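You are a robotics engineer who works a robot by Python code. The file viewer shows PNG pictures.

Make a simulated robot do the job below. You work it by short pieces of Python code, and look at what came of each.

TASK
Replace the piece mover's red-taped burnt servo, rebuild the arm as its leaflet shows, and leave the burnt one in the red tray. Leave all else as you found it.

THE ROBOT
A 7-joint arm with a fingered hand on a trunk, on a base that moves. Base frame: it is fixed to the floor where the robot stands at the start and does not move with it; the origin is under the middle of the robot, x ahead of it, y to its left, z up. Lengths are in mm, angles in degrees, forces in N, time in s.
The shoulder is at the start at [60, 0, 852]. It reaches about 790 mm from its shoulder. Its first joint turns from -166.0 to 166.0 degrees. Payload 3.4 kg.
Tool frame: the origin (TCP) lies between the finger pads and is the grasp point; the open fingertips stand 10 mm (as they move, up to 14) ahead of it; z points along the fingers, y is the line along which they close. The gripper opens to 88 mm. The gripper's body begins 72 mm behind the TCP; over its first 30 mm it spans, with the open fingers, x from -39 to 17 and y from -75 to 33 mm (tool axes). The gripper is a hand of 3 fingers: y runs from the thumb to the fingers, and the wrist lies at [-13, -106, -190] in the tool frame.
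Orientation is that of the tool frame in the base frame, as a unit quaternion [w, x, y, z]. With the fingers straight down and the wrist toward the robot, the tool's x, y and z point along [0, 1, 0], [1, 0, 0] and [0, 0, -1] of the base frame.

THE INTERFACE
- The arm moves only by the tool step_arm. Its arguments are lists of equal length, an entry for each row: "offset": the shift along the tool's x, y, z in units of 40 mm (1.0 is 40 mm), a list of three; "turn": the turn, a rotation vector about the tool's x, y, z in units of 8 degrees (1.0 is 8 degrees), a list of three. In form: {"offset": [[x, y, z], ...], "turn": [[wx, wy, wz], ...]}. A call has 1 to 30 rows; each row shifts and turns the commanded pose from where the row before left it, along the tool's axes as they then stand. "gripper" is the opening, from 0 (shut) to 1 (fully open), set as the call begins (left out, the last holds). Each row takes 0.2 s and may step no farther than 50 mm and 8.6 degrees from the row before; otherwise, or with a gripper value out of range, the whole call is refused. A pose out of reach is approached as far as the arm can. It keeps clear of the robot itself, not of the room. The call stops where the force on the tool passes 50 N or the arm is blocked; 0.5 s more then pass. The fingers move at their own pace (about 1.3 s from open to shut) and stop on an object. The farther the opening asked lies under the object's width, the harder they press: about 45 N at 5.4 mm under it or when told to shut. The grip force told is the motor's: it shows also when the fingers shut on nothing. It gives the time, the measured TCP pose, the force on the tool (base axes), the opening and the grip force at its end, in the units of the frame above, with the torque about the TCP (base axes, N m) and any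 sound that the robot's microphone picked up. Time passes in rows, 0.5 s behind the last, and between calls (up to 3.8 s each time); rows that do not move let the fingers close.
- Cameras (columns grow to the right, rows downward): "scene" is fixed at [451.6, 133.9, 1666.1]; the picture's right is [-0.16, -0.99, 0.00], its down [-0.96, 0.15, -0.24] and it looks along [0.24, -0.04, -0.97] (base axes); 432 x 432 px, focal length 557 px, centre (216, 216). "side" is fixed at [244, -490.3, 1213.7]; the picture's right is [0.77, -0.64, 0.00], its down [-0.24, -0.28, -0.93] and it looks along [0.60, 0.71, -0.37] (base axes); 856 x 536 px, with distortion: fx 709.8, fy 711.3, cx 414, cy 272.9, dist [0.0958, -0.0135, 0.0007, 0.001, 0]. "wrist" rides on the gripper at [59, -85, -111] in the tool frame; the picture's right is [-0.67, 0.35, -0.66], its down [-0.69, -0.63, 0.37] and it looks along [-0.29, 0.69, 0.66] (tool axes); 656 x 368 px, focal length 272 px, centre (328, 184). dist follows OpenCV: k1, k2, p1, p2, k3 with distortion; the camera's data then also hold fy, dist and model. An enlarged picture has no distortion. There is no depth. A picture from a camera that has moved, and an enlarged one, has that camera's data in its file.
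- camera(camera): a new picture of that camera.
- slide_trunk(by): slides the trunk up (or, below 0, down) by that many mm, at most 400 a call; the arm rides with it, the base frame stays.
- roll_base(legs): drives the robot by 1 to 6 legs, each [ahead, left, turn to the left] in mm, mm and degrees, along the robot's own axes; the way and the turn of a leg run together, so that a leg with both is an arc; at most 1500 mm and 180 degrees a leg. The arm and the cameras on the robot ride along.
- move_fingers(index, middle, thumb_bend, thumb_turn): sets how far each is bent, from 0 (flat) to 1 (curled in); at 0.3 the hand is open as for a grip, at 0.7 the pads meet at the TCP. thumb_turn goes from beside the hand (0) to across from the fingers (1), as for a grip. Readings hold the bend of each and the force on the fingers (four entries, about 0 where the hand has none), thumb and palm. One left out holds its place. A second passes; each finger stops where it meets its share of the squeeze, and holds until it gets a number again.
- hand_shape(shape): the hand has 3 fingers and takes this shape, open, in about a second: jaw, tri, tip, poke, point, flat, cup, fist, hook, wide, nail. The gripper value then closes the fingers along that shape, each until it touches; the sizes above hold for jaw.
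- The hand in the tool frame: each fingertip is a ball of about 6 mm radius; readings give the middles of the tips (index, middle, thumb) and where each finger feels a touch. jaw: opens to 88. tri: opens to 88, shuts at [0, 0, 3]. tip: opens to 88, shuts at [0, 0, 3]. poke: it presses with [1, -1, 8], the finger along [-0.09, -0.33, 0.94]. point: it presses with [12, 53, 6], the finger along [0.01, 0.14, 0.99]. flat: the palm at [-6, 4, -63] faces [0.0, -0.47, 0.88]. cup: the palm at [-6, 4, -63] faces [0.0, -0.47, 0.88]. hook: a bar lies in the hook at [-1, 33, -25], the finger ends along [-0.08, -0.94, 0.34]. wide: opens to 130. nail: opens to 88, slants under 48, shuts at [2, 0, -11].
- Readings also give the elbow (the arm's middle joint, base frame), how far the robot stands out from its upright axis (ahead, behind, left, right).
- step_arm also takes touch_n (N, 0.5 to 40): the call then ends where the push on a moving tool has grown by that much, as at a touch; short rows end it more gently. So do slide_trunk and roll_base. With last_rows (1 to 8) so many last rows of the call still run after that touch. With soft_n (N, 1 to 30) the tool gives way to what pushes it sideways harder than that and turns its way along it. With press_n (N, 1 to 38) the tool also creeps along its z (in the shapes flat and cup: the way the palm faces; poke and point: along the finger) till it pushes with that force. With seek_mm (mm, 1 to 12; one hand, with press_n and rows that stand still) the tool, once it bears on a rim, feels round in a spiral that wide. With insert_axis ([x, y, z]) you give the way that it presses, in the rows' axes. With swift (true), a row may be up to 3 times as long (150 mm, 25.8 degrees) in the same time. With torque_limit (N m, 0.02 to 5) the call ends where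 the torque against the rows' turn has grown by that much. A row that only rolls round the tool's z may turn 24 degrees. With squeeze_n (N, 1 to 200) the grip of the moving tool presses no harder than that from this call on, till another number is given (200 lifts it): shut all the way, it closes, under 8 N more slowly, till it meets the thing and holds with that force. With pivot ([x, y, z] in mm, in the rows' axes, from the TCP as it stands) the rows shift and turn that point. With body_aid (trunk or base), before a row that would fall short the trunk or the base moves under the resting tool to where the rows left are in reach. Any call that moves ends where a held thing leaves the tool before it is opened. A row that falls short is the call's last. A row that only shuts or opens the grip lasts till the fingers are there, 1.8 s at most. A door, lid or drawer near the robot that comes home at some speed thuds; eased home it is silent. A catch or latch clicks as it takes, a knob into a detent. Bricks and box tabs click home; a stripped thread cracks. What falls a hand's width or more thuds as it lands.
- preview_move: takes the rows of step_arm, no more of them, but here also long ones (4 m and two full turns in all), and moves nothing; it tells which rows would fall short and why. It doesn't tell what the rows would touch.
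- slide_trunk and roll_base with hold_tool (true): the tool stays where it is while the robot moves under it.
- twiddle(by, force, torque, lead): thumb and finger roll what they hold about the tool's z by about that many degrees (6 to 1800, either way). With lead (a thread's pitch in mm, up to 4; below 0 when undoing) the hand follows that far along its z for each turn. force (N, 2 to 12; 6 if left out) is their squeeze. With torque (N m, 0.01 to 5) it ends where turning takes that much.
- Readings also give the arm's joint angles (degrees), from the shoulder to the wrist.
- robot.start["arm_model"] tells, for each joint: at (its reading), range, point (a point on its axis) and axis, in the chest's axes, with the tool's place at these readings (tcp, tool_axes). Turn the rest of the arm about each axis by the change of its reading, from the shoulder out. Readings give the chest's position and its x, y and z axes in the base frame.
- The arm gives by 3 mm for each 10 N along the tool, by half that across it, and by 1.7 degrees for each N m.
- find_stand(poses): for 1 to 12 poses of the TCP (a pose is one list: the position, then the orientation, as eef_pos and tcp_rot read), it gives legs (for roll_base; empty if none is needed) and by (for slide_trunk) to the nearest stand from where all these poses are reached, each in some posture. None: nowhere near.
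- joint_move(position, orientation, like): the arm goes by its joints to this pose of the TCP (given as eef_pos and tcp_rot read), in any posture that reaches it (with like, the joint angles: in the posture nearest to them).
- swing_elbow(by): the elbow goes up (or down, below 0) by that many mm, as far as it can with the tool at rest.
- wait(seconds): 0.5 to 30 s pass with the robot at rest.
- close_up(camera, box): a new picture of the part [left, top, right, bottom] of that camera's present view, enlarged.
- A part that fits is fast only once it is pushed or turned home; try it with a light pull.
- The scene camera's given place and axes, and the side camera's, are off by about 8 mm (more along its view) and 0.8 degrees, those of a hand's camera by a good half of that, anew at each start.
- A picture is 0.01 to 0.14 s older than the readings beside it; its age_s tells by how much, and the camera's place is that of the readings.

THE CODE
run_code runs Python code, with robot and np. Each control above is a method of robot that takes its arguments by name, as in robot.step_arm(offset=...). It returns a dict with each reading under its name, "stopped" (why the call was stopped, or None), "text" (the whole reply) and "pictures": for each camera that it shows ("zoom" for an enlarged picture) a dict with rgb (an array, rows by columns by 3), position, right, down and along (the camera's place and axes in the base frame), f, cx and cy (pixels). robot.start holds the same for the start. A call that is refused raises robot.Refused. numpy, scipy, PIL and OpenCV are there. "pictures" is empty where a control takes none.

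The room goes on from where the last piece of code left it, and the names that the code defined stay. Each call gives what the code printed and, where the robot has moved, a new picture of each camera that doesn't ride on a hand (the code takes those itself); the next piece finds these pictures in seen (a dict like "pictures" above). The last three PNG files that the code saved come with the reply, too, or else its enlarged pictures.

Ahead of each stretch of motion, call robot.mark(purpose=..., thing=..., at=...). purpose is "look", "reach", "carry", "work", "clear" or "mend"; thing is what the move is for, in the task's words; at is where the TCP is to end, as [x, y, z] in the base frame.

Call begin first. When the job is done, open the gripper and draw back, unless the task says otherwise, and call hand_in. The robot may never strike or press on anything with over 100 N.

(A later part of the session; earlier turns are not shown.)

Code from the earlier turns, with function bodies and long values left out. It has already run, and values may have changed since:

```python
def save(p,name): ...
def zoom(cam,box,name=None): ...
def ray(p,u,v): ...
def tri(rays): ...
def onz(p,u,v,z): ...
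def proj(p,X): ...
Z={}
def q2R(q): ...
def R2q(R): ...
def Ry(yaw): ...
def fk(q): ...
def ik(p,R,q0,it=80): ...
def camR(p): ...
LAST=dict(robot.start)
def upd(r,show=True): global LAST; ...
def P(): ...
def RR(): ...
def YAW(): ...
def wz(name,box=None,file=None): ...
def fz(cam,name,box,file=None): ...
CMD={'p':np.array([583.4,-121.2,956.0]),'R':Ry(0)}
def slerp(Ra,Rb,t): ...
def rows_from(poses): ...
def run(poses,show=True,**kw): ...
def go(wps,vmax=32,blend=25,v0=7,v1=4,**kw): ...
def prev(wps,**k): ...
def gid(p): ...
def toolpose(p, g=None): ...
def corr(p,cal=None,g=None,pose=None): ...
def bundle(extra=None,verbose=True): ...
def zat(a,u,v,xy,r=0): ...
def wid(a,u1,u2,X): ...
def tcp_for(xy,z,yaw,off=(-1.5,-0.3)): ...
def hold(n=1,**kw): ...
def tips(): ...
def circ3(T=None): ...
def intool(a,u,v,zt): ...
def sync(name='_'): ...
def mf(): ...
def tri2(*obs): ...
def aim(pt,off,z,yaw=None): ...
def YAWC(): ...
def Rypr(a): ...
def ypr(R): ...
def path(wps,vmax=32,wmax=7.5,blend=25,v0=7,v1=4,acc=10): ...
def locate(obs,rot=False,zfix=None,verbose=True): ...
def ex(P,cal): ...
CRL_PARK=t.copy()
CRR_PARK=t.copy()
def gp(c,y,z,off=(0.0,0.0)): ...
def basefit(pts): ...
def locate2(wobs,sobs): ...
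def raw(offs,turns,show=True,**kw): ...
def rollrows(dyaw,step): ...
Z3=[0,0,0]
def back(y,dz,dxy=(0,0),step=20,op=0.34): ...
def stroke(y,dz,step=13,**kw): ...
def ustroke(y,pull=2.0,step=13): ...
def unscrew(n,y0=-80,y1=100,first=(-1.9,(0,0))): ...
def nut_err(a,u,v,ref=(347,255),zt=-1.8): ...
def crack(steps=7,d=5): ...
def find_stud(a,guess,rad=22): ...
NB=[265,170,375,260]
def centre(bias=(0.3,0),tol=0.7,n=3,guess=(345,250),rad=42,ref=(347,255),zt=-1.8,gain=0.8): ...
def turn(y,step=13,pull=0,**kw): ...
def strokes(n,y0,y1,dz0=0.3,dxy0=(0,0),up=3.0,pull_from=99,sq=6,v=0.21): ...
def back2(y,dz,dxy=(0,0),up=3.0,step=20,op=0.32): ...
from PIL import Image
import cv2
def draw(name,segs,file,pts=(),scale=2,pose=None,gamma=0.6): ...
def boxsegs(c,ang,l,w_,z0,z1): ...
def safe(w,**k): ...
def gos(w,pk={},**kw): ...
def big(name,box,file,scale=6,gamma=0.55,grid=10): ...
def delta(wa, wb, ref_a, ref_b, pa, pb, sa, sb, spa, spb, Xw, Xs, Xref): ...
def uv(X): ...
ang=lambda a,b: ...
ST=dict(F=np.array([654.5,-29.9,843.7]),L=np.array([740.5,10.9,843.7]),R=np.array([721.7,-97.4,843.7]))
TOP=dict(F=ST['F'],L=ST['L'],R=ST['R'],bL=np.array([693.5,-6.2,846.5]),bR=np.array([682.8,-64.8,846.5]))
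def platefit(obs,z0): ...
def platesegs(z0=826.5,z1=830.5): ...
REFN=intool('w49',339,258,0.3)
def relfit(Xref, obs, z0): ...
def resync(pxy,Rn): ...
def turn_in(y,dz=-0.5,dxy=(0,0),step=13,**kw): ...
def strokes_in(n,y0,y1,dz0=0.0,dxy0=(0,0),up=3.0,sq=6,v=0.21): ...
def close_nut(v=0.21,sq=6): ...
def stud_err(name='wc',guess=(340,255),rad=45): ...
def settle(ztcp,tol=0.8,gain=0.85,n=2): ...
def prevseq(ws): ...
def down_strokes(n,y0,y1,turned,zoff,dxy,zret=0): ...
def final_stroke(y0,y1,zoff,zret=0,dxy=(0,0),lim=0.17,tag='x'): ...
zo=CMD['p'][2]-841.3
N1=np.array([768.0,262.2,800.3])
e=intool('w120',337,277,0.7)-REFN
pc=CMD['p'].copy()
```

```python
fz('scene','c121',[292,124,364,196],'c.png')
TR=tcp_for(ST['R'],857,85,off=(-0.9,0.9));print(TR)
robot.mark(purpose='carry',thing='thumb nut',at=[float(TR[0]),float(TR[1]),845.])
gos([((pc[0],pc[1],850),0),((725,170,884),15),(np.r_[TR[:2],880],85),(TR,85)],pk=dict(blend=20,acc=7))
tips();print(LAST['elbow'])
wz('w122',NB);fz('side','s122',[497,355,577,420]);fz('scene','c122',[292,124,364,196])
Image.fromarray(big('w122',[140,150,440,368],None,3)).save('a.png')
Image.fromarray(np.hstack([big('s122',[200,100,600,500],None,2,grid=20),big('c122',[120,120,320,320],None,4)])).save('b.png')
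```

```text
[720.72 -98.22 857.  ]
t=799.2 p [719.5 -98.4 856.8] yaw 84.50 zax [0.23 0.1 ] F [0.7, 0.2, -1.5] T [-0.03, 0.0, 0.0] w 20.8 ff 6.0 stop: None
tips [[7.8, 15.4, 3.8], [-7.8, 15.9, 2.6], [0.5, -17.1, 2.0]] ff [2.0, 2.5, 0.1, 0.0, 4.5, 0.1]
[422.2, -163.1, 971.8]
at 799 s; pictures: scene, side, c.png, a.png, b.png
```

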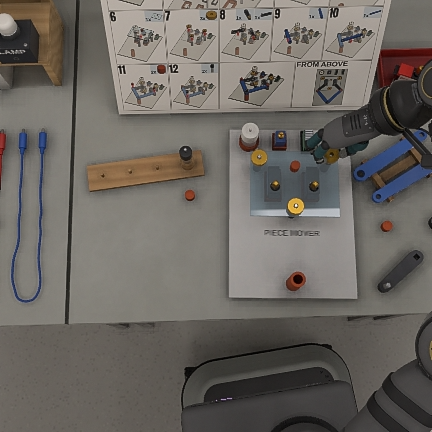

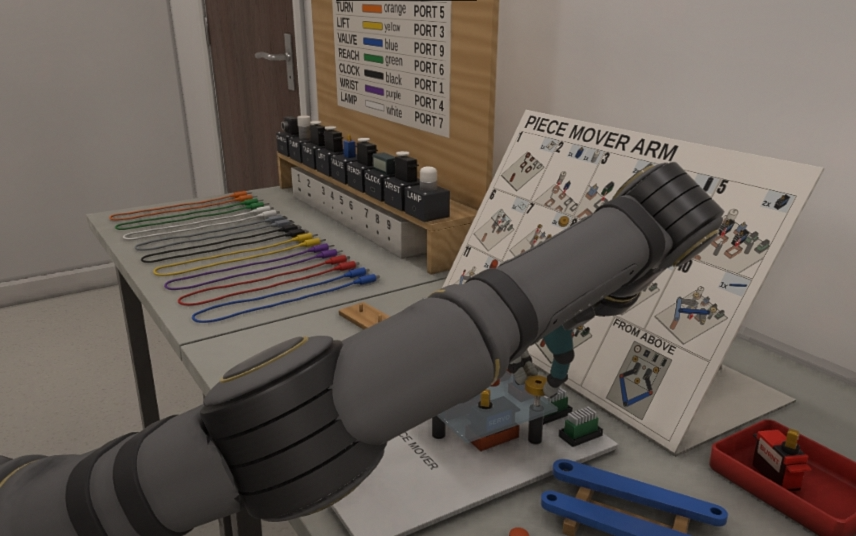

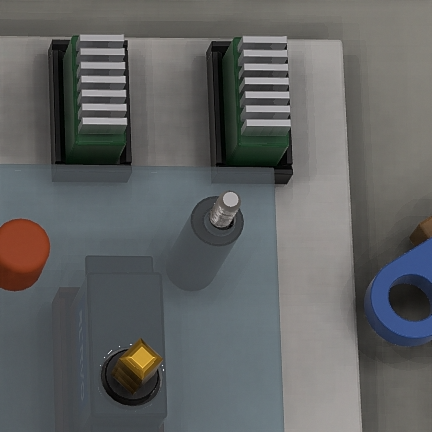

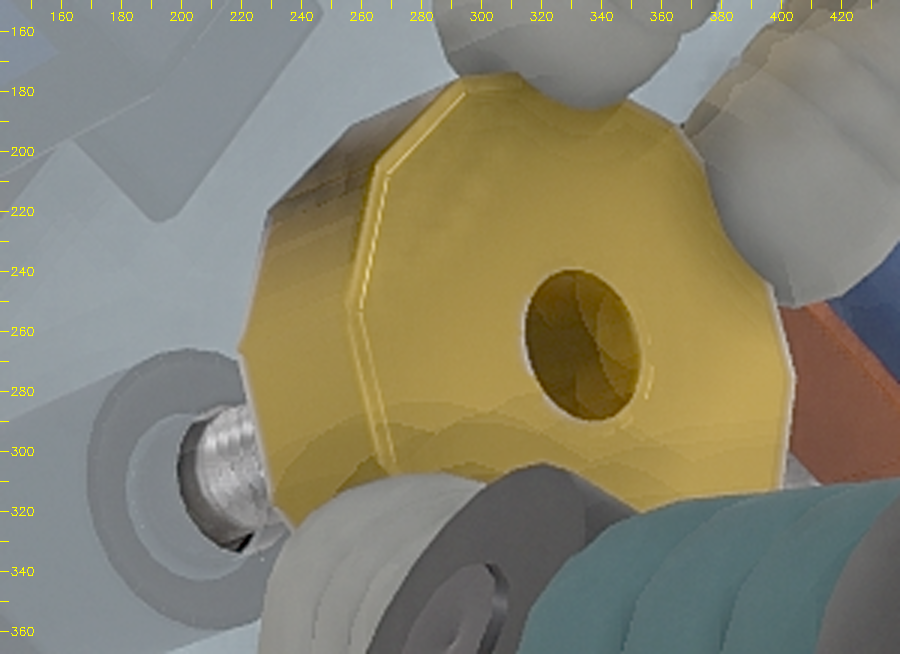

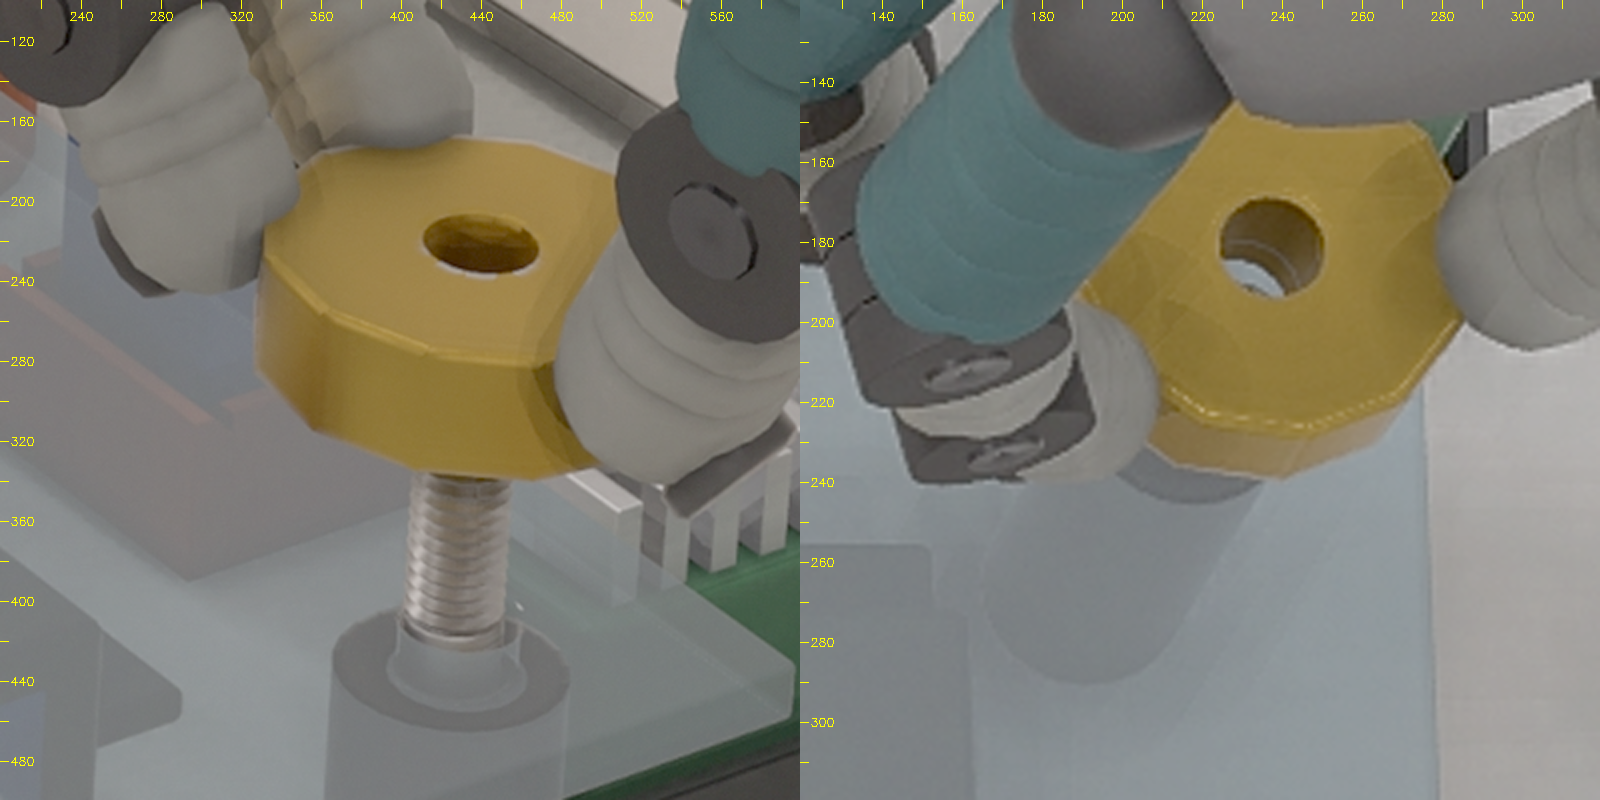

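```python
x=relfit(np.r_[ST['R'][:2],826.5],[('c122',(237.5,181),(230.5,199.5),ST['R']),('w122',(333.5,264.5),(205.5,312.5)),('s122',(439.5,221.5),(424.5,433.5))],855)
pc=CMD['p'].copy();Rn=CMD['R'].copy();sh=np.r_[-x[:2],0]
r=run([(pc+sh+[0,0,-0.7],Rn)]+[(pc+sh+[0,0,-0.7-1.75*i],Rn) for i in range(1,9)],touch_n=2)
tips()
wz('w123',NB,'a.png');fz('side','s123',[497,355,577,420],'b.png')
```

```text
dx dy z [  0.71   0.44 854.99] res [-0.08  0.24  0.04  0.19  0.04 -0.13]
t=801.3 p [718.9 -99.  847.6] yaw 84.50 zax [0.23 0.1 ] F [0.4, 0.2, -2.0] T [0.01, 0.02, 0.02] w 20.6 ff 5.8 stop: stopped in row 8: the force on the tool changed by as much as was asked; the commanded pose now lies on the row's line, as far along as the tool got
STOPPED stopped in row 8: the force on the tool changed by as much as was asked; the commanded pose now lies on the row's line, as far along as the tool got
tips [[7.8, 15.4, 3.8], [-7.8, 15.9, 2.6], [0.1, -16.6, 1.3]] ff [2.1, 2.7, 0.0, 0.0, 4.5, 0.1]
at 801 s; pictures: scene, side, a.png, b.png
```

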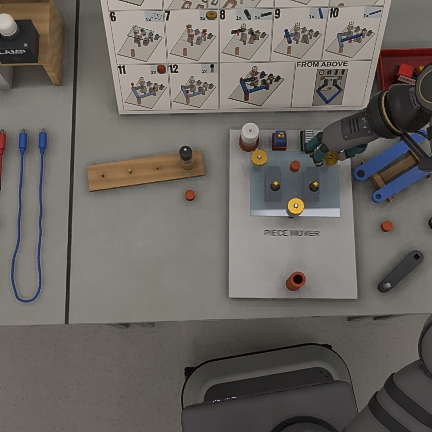

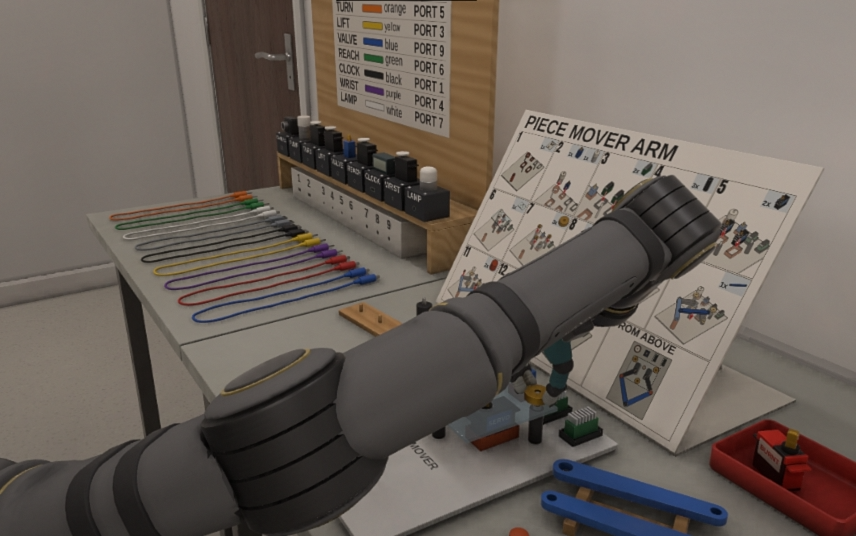

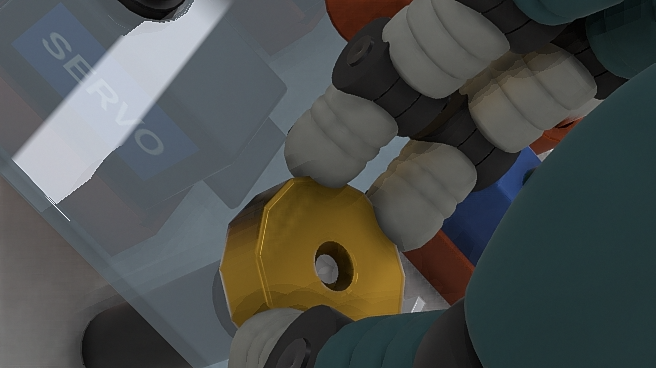

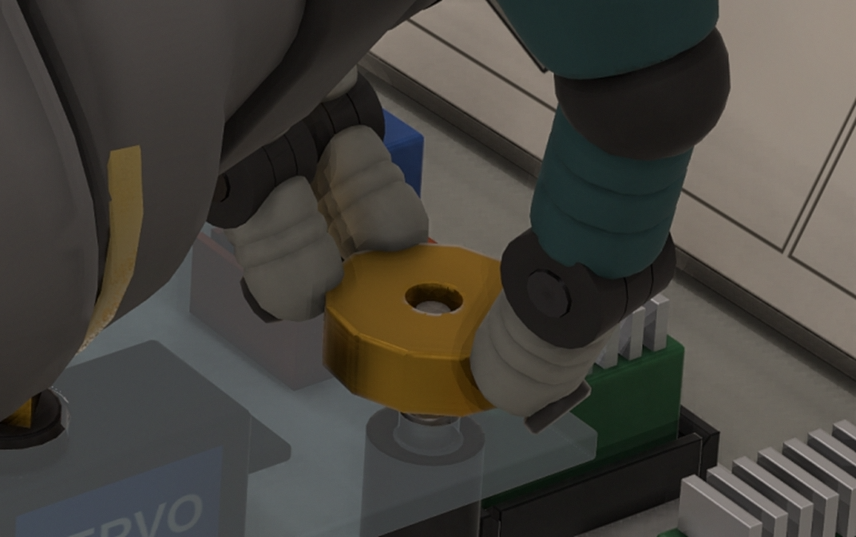

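```python
print(resync(pc+sh,Rn))
robot.mark(purpose='work',thing='thumb nut',at=[float(CMD['p'][0]),float(CMD['p'][1]),841.5])
e,uv,tz=stud_err(guess=(328,268),rad=15);print(e,uv,tz)
raw([Z3,np.r_[e[:2]*0.5,1.6]/40,[0,0,1.6/40]],[Z3]*3,gripper=0.29,show=False)
e,uv,tz=stud_err(guess=(340,255),rad=30);print(e,uv,tz)
if close_nut():
    turn_in(-135,-0.8)
wz('w124',NB,'a.png');fz('side','s124',[497,355,577,420],'b.png')
print(toolpose(Z['w124'])[0],CMD['p'],LAST['elbow'])
```

```text
[719.34 -98.53 847.44]
[-1.07  0.56  5.74] (326, 268) 847.4379999181257
[-0.86  1.6   3.6 ] (338, 257) 845.2973807867205
   grip [-1.5   1.41] 17.0 [1.9, 2.2, 0.0, 0.0, 3.8, 0.0] [0.07 0.1  0.05] True
t=808.1 p [719.8 -97.8 844.4] yaw -135.28 zax [0.09 0.21] F [2.5, 0.1, -0.3] T [0.0, 0.0, 0.02] w 19.7 ff 6.3 stop: None
   end [-1.58 -0.21] 16.7 [3.4, 1.0, 0.0, 0.0, 5.0, 0.0] [2.98 0.89 0.63]
[719.17 -97.8  844.07] [720.57 -98.42 843.44] [473.5, -15.1, 1002.2]
at 808 s; pictures: scene, side, a.png, b.png
```

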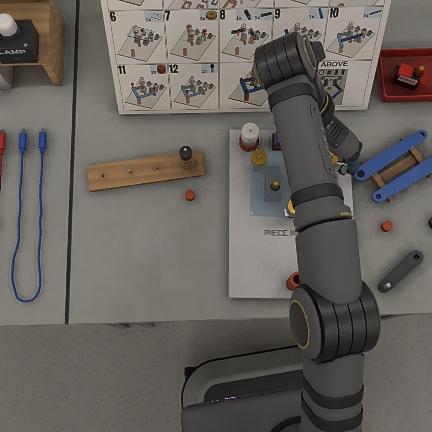

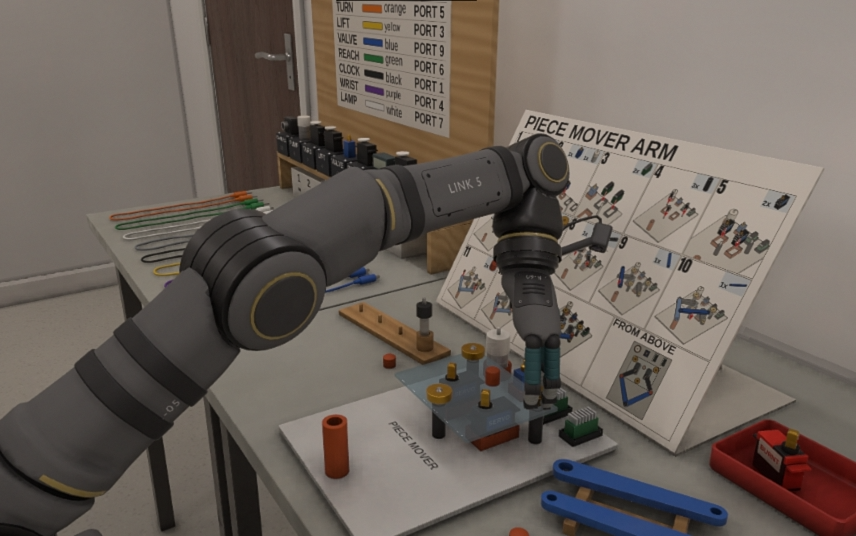

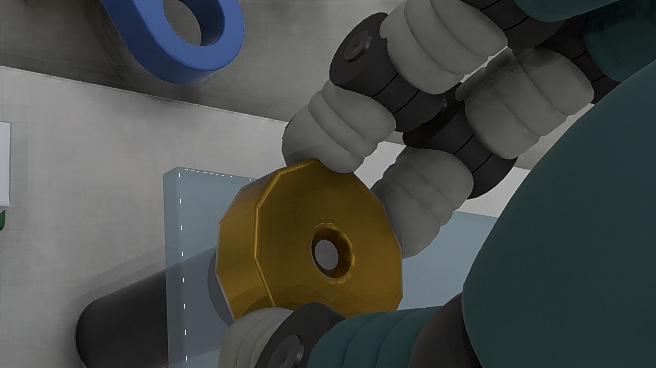

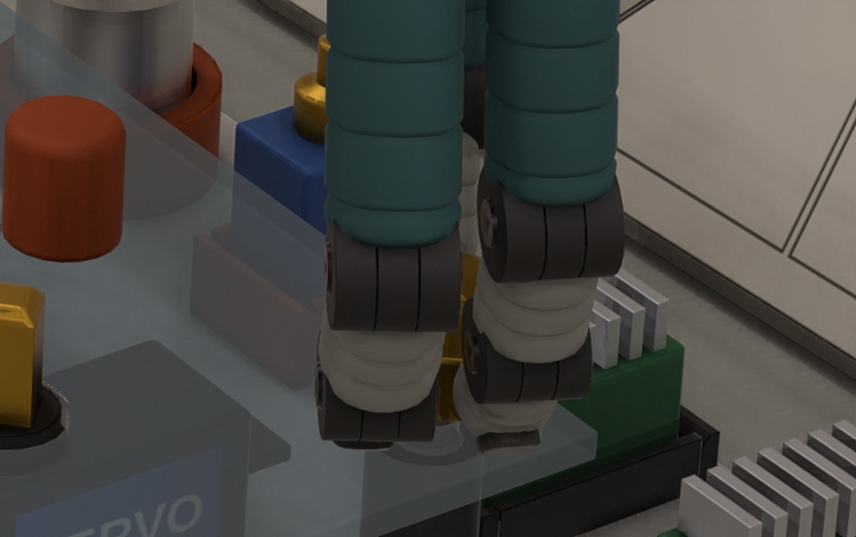

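```python
res_=down_strokes(5,85,-135,220,-1.2,(0.6,0.5));print(res_)
wz('w125',NB,'a.png')
```

```text
stud (340, 259) z 843.9 want 843.1 err [-0.48  0.45  0.77]
   grip [-0.79  0.21] 17.4 [1.8, 1.4, 0.1, 0.0, 4.7, 0.1] [-0.1  -0.74 -0.05] True
t=818.3 p [721.1 -97.1 843.4] yaw -135.03 zax [0.04 0.11] F [1.6, 1.0, -0.1] T [0.01, 0.01, 0.02] w 22.1 ff 4.8 stop: None
   end [0.09 1.07] 17.1 [2.8, 1.2, 0.0, 0.0, 4.5, 0.0] [ 1.92 -0.27  0.66]
   stud (343, 258) z 843.5 want 842.5 err [-0.62  0.61  1.  ]
   grip [0.29 0.56] 16.7 [1.2, 1.4, 0.0, 0.0, 5.2, 0.0] [-0.24 -1.48 -0.11] True
t=827.8 p [721.2 -97.3 842.4] yaw -135.28 zax [-0.06  0.15] F [1.6, 1.2, -0.2] T [-0.02, 0.0, 0.03] w 19.9 ff 5.4 stop: None
   end [1.4  0.95] 16.9 [2.5, 1.6, 0.1, 0.0, 5.3, 0.1] [0.84 0.51 0.05]
   stud (343, 254) z 841.7 want 841.9 err [ 0.6  -0.33 -0.17]
   grip [-0.95 -0.18] 16.6 [1.9, 1.6, 0.0, 0.1, 5.6, 0.0] [-0.16 -1.19  0.1 ] True
t=837.6 p [721.4 -98.  842.1] yaw -135.54 zax [0.09 0.21] F [-0.1, -1.1, -1.0] T [0.02, 0.04, -0.01] w 20.3 ff 5.9 stop: None
   end [-0.92  1.13] 17.1 [3.6, 2.9, 0.1, 0.0, 4.7, 0.0] [-0.92 -0.35 -0.16]
   stud (345, 257) z 841.9 want 841.3 err [ 0.03 -0.3   0.66]
   grip [-0.45  0.16] 17.2 [1.5, 2.5, 0.0, 0.0, 5.0, 0.1] [ 0.05 -0.66 -0.06] True
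t=847.0 p [721.  -98.2 842.2] yaw -135.64 zax [-0.21  0.09] F [0.8, -0.9, 0.0] T [-0.01, -0.01, 0.02] w 20.3 ff 6.2 stop: None
   end [0.45 0.  ] 17.1 [4.0, 2.4, 0.0, 0.0, 4.3, 0.1] [-0.31 -1.52  0.11]
   stud (346, 254) z 841.2 want 841.2 err [ 0.48 -0.41 -0.02]
   grip [1.11 0.39] 17.5 [1.4, 1.8, 0.1, 0.1, 4.8, 0.0] [ 0.   -1.07 -0.03] True
t=856.7 p [720.  -97.8 841.2] yaw -135.28 zax [-0.02  0.26] F [0.8, 0.2, -0.7] T [-0.02, -0.02, 0.0] w 20.3 ff 6.1 stop: None
   end [ 2.97 -0.3 ] 17.6 [3.0, 2.5, 0.1, 0.0, 4.7, 0.0] [1.13 0.38 0.23]
('on', 1320, np.float64(-2.546944985462301))
at 857 s; pictures: scene, side, a.png
```

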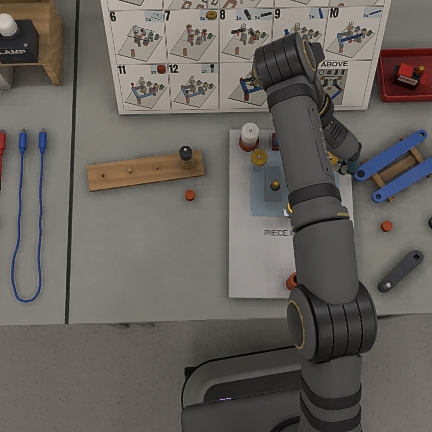

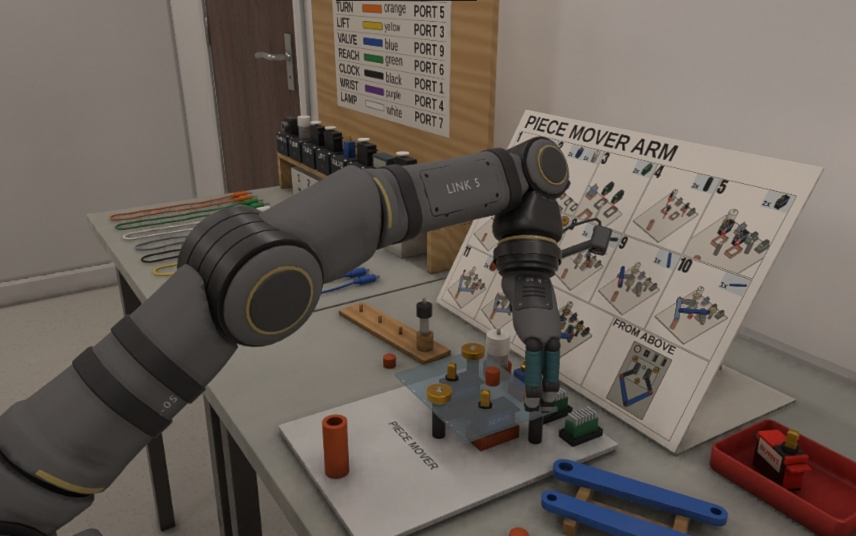

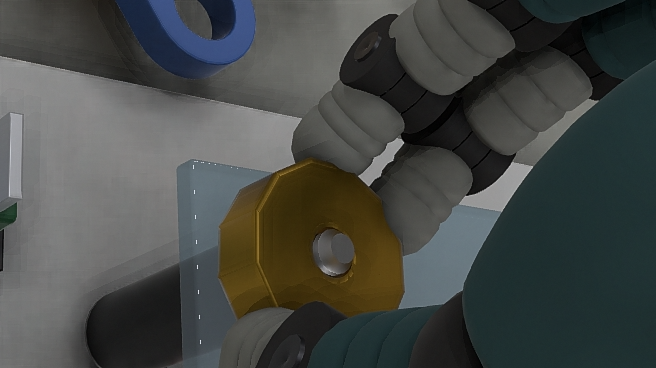

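```python
print(final_stroke(85,-135,res_[2],dxy=(0.1,0.1),tag='w126'))
fz('side','s126',[497,355,577,420],'b.png')
```

```text
stud (348, 251) z 841.0 err [ 0.49  0.04 -0.19]
   grip [-0.24  0.49] 16.1 [8.9, 8.8, 0.1, 0.0, 17.8, 0.1] [-0.32 -0.68 -0.06] True
t=866.5 p [720.4 -96.9 841.5] yaw -71.81 zax [ 0.24 -0.08] F [-0.6, 0.4, -0.1] T [-0.02, -0.01, 0.08] w 17.0 ff 19.0 stop: stopped in row 18: the torque grew by the amount asked; the commanded pose is now the measured one
STOPPED stopped in row 18: the torque grew by the amount asked; the commanded pose is now the measured one
   end [-0.55  0.53] 16.1 [11.6, 8.3, 0.0, 0.0, 16.7, 0.1] [-0.6  0.4 -0.1]
stopped in row 18: the torque grew by the amount asked; the commanded pose is now the measured one
at 867 s; pictures: scene, side, c.png, a.png, b.png
```

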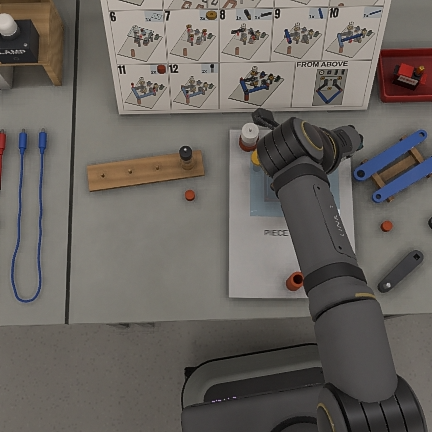

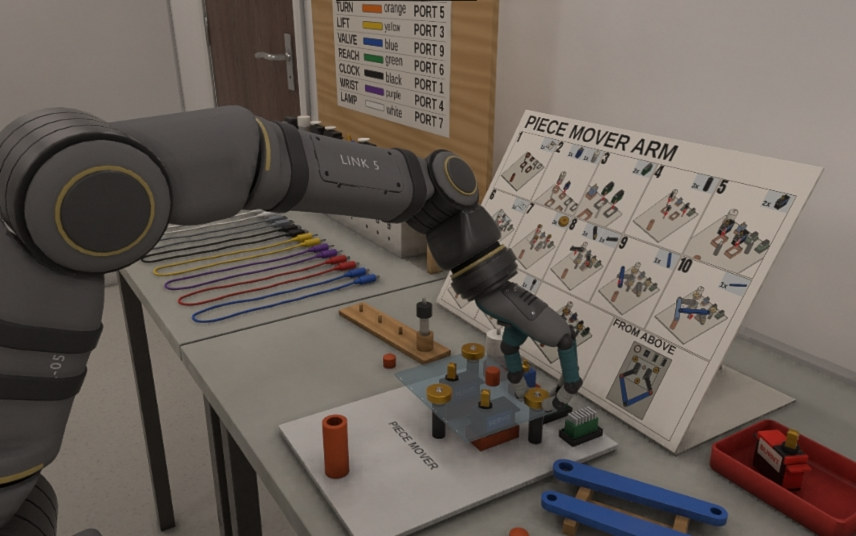

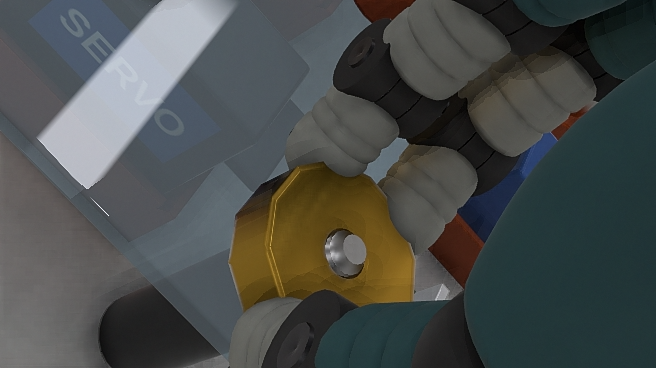

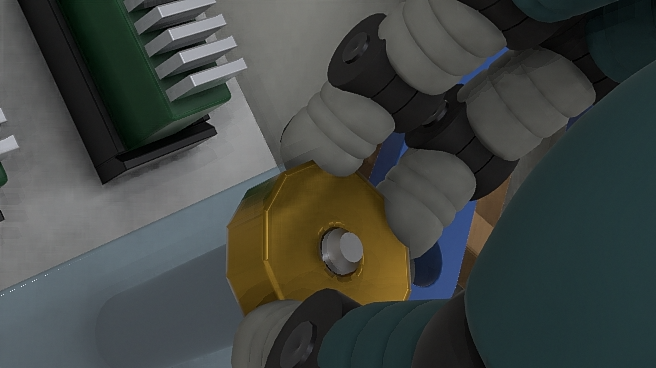

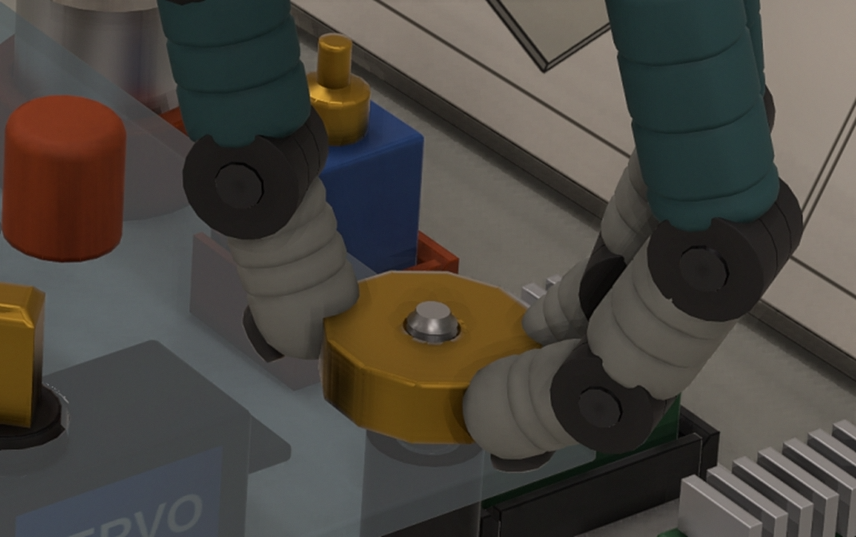

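```python
pc=CMD['p'].copy();sync()
turn_in(YAWC()-45,0,step=7,torque_limit=0.09)
wz('w127',NB,'c.png')
ims=[]
for k,g in (('w40',(347,258)),('w58',(341,264)),('w111',(356,255)),('w119b',(356,249)),('w126b',(351,247)),('w127',(351,247))):
    u,v=find_stud(k,g,15);im=cv2.resize(Z[k]['rgb'][v-32:v+40,u-42:u+26],None,fx=7,fy=7,interpolation=cv2.INTER_CUBIC);cv2.putText(im,k,(3,20),0,0.7,(255,255,255),2)
    ims.append(im)
Image.fromarray(np.vstack([np.hstack(ims[:3]),np.hstack(ims[3:])])).save('a.png')
```

```text
t=868.6 p [720.2 -98.2 841.7] yaw -95.04 zax [ 0.33 -0.36] F [-1.5, -0.5, -1.1] T [-0.01, 0.01, 0.21] w 18.0 ff 15.6 stop: stopped in row 5: the torque grew by the amount asked; the commanded pose is now the measured one
STOPPED stopped in row 5: the torque grew by the amount asked; the commanded pose is now the measured one
   end [0.64 0.72] 15.9 [11.2, 6.3, 0.0, 0.1, 17.6, 0.0] [-1.5 -0.5 -1.1]
at 869 s; pictures: scene, side, c.png, a.png
```

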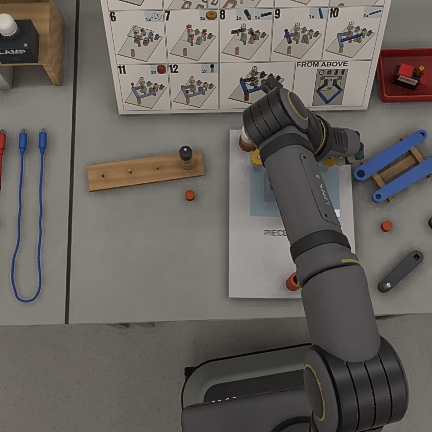

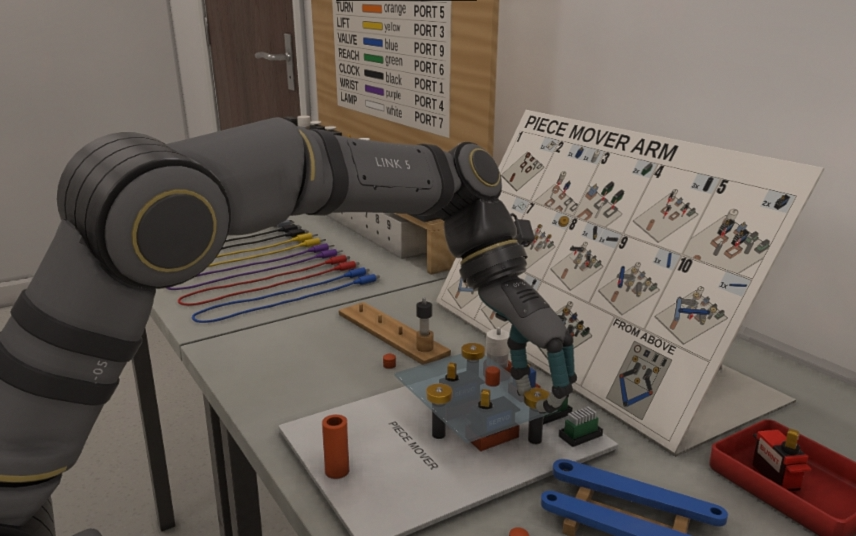

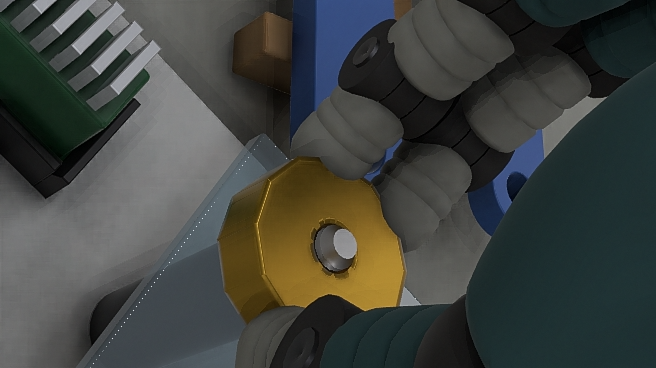

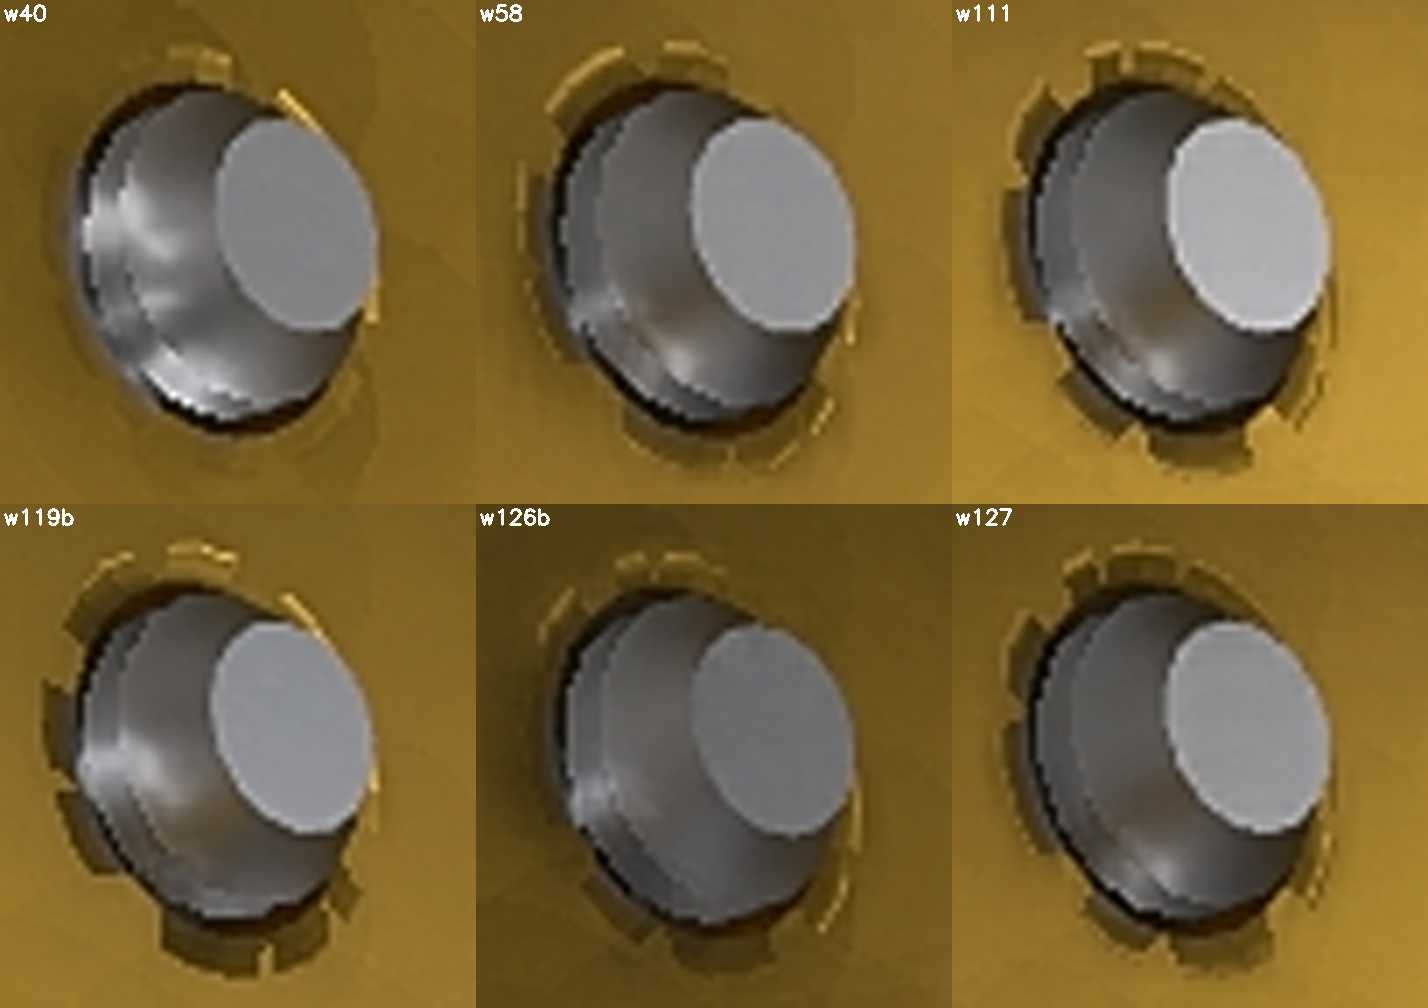

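```python
print(CRL_PARK,CRR_PARK)
print([k for k in Z if k[1:3].isdigit() and 26<=int(k[1:3])<=36])
Image.fromarray(np.vstack([np.hstack([Z['w29']['rgb'],Z['w30']['rgb']]),np.hstack([Z['w33']['rgb'],Z['w34']['rgb']])])).save('a.png')
for k in ('w29','w30','w33','w34'): t,Rt=toolpose(Z[k]);print(k,t,ypr(Rt))
fz('scene','c128',[360,210,432,300],'b.png')
```

```text
[ 533.79 -177.48  791.39] [ 572.15 -281.59  790.57]
['w26', 'w27f', 'w27', 's27', 't28', 's28', 'w28', 's28b', 'w29', 'w30', 's30', 'w31f', 'w31', 'w31b', 'w32', 's32', 'w33', 'w34', 's34', 'w35f', 'w35', 't35', 'w36', 's36', 's36b', 'w36b']
w29 [672.16  35.6  841.61] [32.51  0.09 -0.01]
w30 [672.06  35.62 863.86] [32.5   0.21 -0.08]
w33 [649.37 -80.9  841.57] [-56.54   0.19  -0.16]
w34 [648.37 -80.83 863.45] [-56.52   0.16  -0.18]
at 869 s; pictures: a.png, b.png
```

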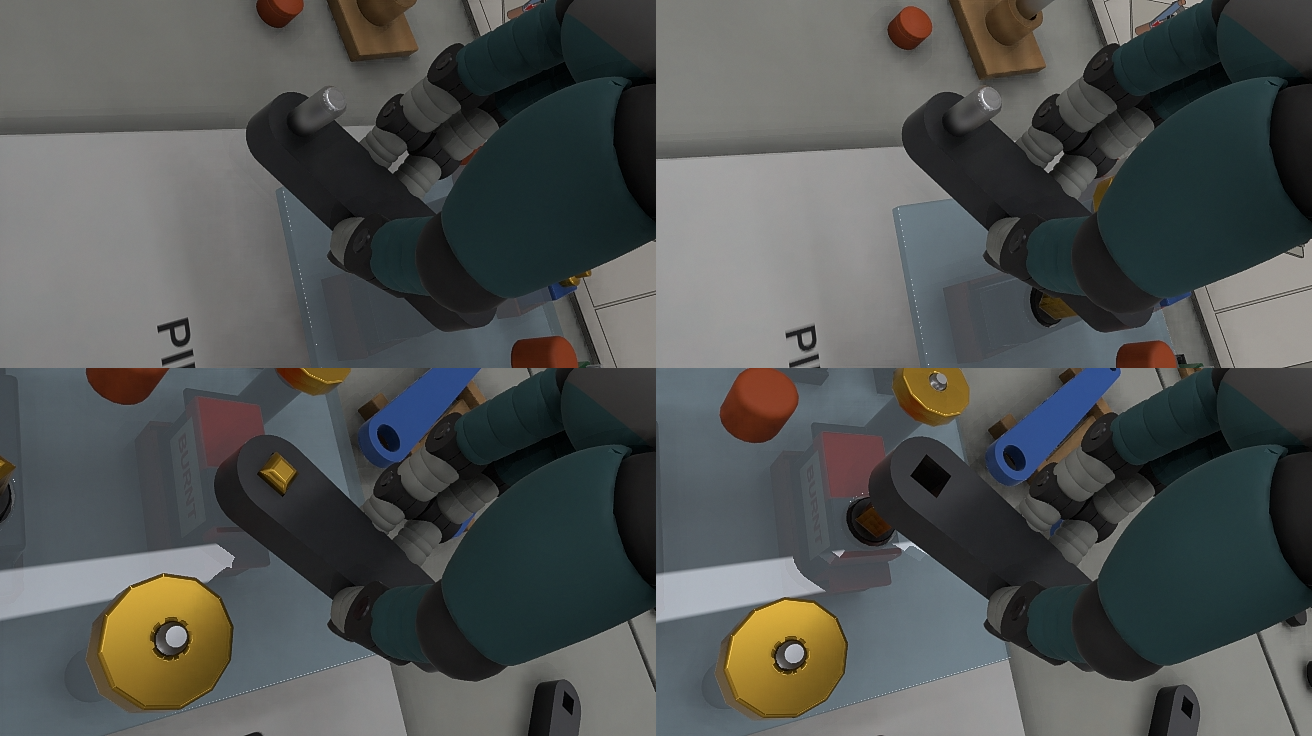

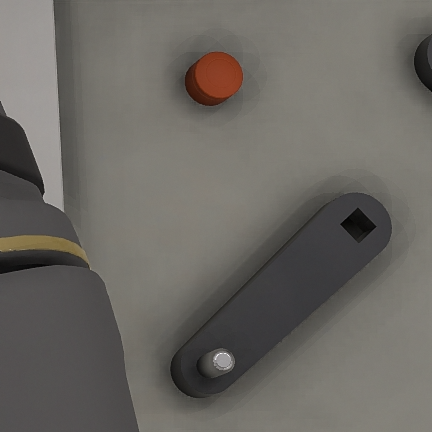

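```python
c=corr(Z['c128']);h=onz(c,358,225,793);pn=onz(c,222.5,360,807.3);print(h,pn,np.linalg.norm((h-pn)[:2]),ang(pn,h))
YC=ang(pn,h)-90;dirC=(pn-h)[:2]/np.linalg.norm((pn-h)[:2])
GC=tcp_for(h[:2]+37*dirC,790.8,YC,off=(0,0.8));print(GC,YC)
sync();pc=CMD['p'].copy()
robot.mark(purpose='clear',thing='thumb nut',at=[float(pc[0]),float(pc[1]),872.])
hold(2,gripper=0.34)
robot.mark(purpose='reach',thing='left crank',at=[float(a) for a in GC])
gos([((pc[0],pc[1],875),YAWC()),((620,-160,875),-25),(np.r_[GC[:2],850],YC),(GC+[0,0,1.5],YC)],pk=dict(blend=22),gripper=0.4)
wz('w129',[190,130,400,320],'a.png');print(toolpose(Z['w129'])[0],LAST['elbow'])
```

```text
[ 554.29 -210.61  793.  ] [ 517.31 -151.65  807.3 ] 69.59415071319256 122.0977352118471
[ 533.95 -179.69  790.8 ] 32.097735211847095
t=870.0 p [720.6 -97.9 841.8] yaw -95.39 zax [ 0.34 -0.13] F [0.1, -0.7, 0.2] T [-0.01, 0.0, -0.03] w 30.4 ff 0.1 stop: None
t=875.0 p [ 534.4 -178.5  794.3] yaw 31.59 zax [-0.14  0.21] F [-0.8, 0.8, 1.1] T [-0.01, 0.04, 0.0] w 35.6 ff 0.2 stop: None
[ 534.26 -178.07  794.02] [279.0, -16.1, 1113.2]
at 875 s; pictures: scene, side, a.png
```

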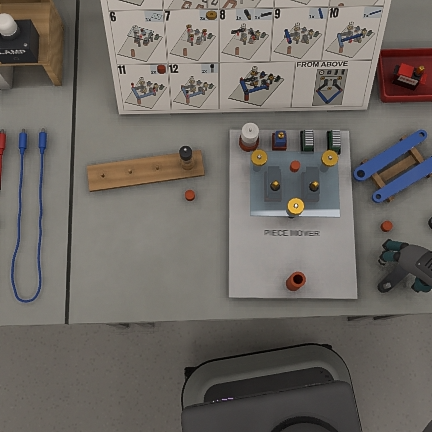

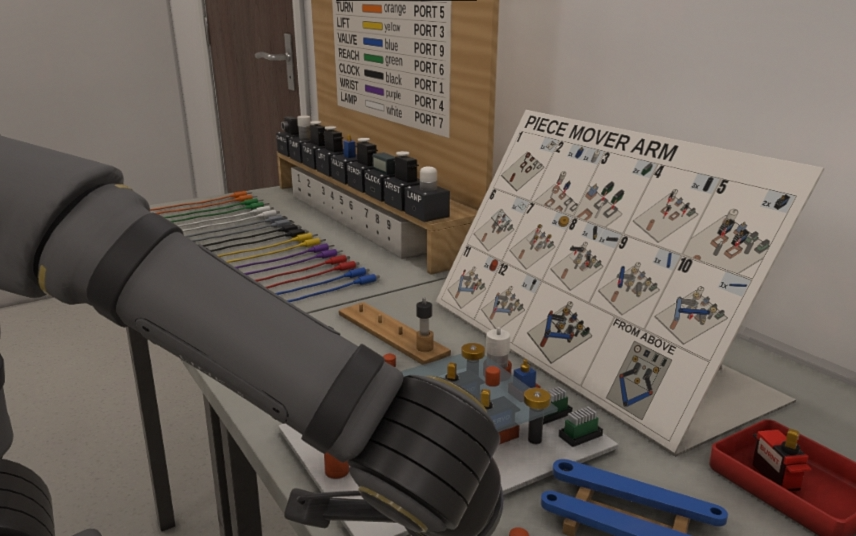

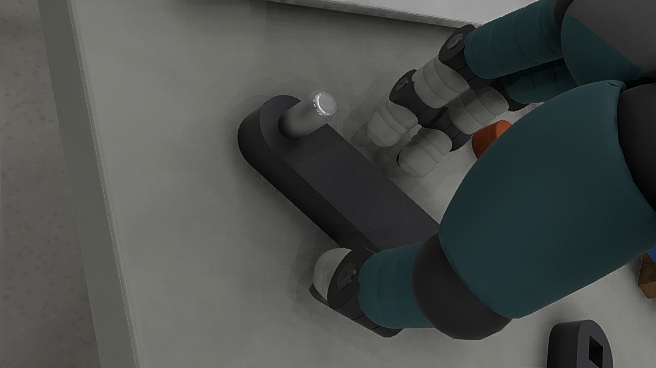

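```python
e=intool('w129',324,104,-13.3);ref=intool('w29',333,100,-16.2);print(e,ref)
fz('scene','c129',[258,150,330,222]);Image.fromarray(big('c129',[40,150,400,270],None,4,grid=10)).save('b.png')
fz('scene','c129p',[260,245,332,317],'c.png')
raw([[0,(e[1]-ref[1])*0.6/40,1.8/40],[0,(e[1]-ref[1])*0.3/40,1.0/40]],[Z3]*2,show=False)
hold(4,gripper=0,squeeze_n=8);tips()
wz('w130',[190,130,400,320],'a.png');print(toolpose(Z['w130'])[0])
```

```text
[ 32.56   0.11 -13.3 ] [ 32.08   0.43 -16.2 ]
t=877.6 p [ 534.5 -178.7  790.3] yaw 31.59 zax [-0.14  0.21] F [0.4, 0.4, 0.5] T [-0.01, -0.02, -0.04] w 13.5 ff 7.9 stop: None
tips [[6.5, 11.5, 3.0], [-8.1, 10.5, 3.0], [0.4, -16.2, 1.5]] ff [4.1, 3.3, 0.0, 0.0, 7.5, 0.0]
[ 534.91 -178.75  790.46]
at 878 s; pictures: scene, side, b.png, c.png, a.png
```

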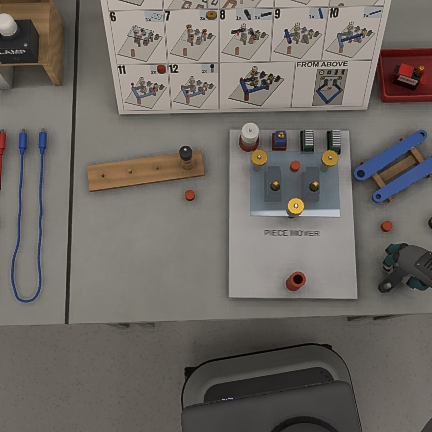

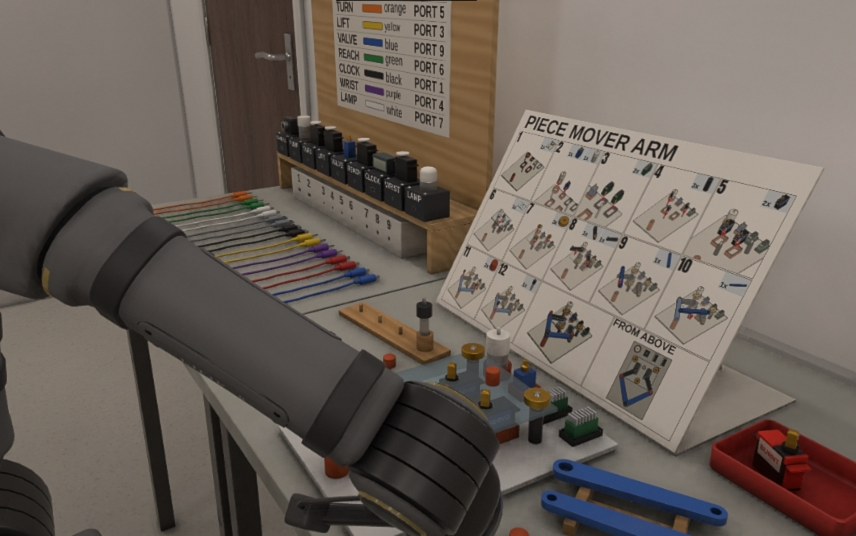

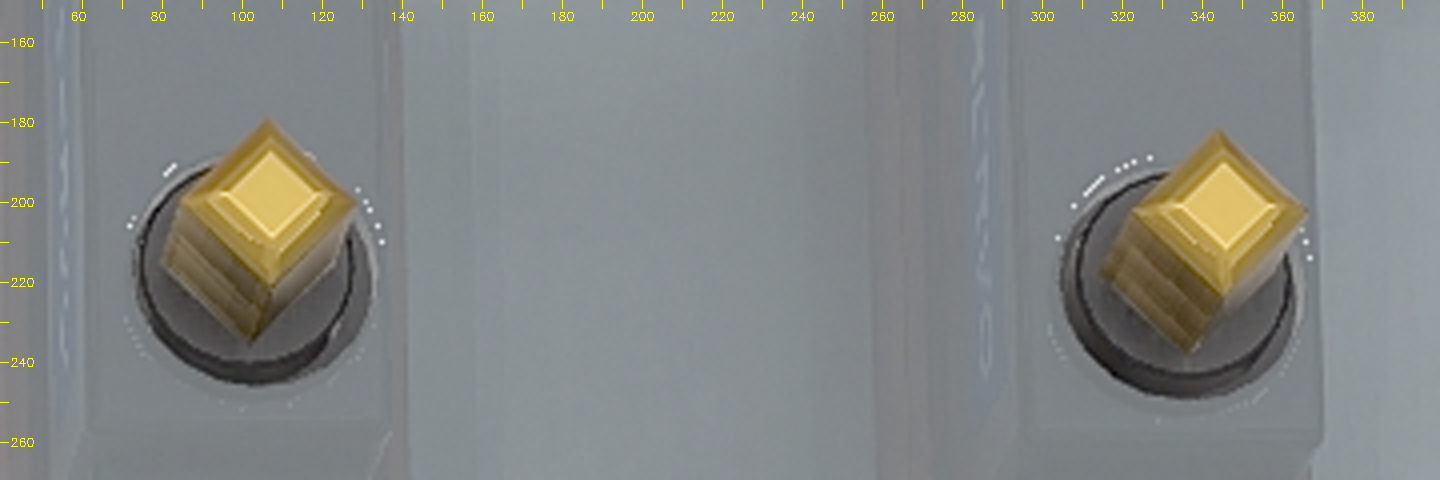

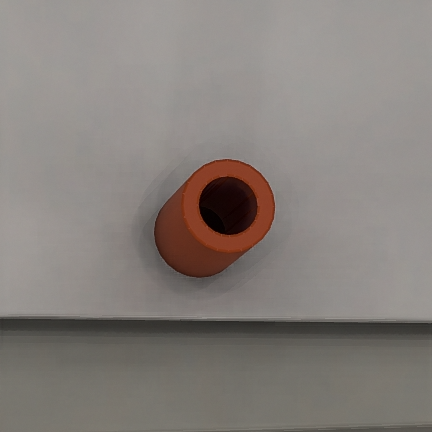

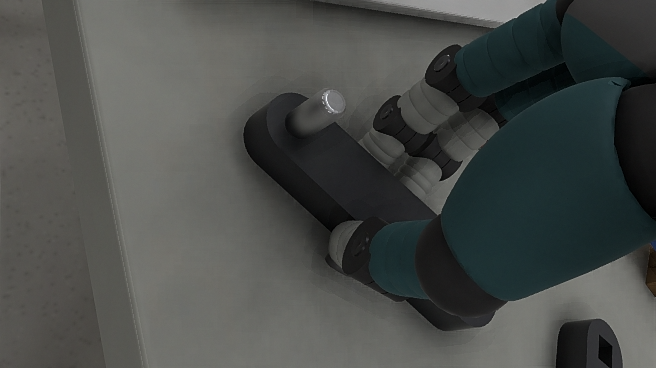

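```python
c=corr(Z['c129']);SL=onz(c,107,198,846.5);SR=onz(c,345.5,201,846.5);POST=onz(corr(Z['c129p']),228.5,205.5,842);print(SL,SR,POST)
print(ang(onz(c,85,200,845),onz(c,128.5,199.5,845)),ang(onz(c,322.5,203,845),onz(c,366.5,202.5,845)))
print(intool('w130',333,102,-16.7))
YL=34.6
TC=tcp_for(TOP['bL'],860.5,YL,off=(-37.6,-0.3));print(TC)
robot.mark(purpose='carry',thing='left crank',at=[float(TC[0]),float(TC[1]),841.5])
pc=CMD['p'].copy()
gos([((pc[0],pc[1],850),YC),((575,-120,884),YC),(np.r_[TC[:2],884],YL),(TC,YL)],pk=dict(blend=22,acc=7))
tips()
wz('w131',[190,130,420,368],'a.png');fz('side','s131',[412,325,492,390],'b.png');fz('scene','c131',[230,150,302,222],'c.png')
```

```text
[693.72  -5.88 846.5 ] [683.23 -65.57 846.5 ] [544.45 -11.28 842.  ]
81.46708757856767 81.4586995400507
[ 31.94  -0.49 -16.7 ]
[672.4   24.92 860.5 ]
t=881.0 p [673.5  25.  861.3] yaw 34.46 zax [-0.21 -0.15] F [0.5, -0.2, -1.3] T [0.01, -0.03, -0.02] w 13.5 ff 8.4 stop: None
tips [[7.8, 10.4, 3.4], [-8.1, 10.5, 3.0], [0.4, -16.2, 1.5]] ff [4.0, 3.1, 0.0, 0.0, 7.3, 0.0]
at 881 s; pictures: scene, side, a.png, b.png, c.png
```

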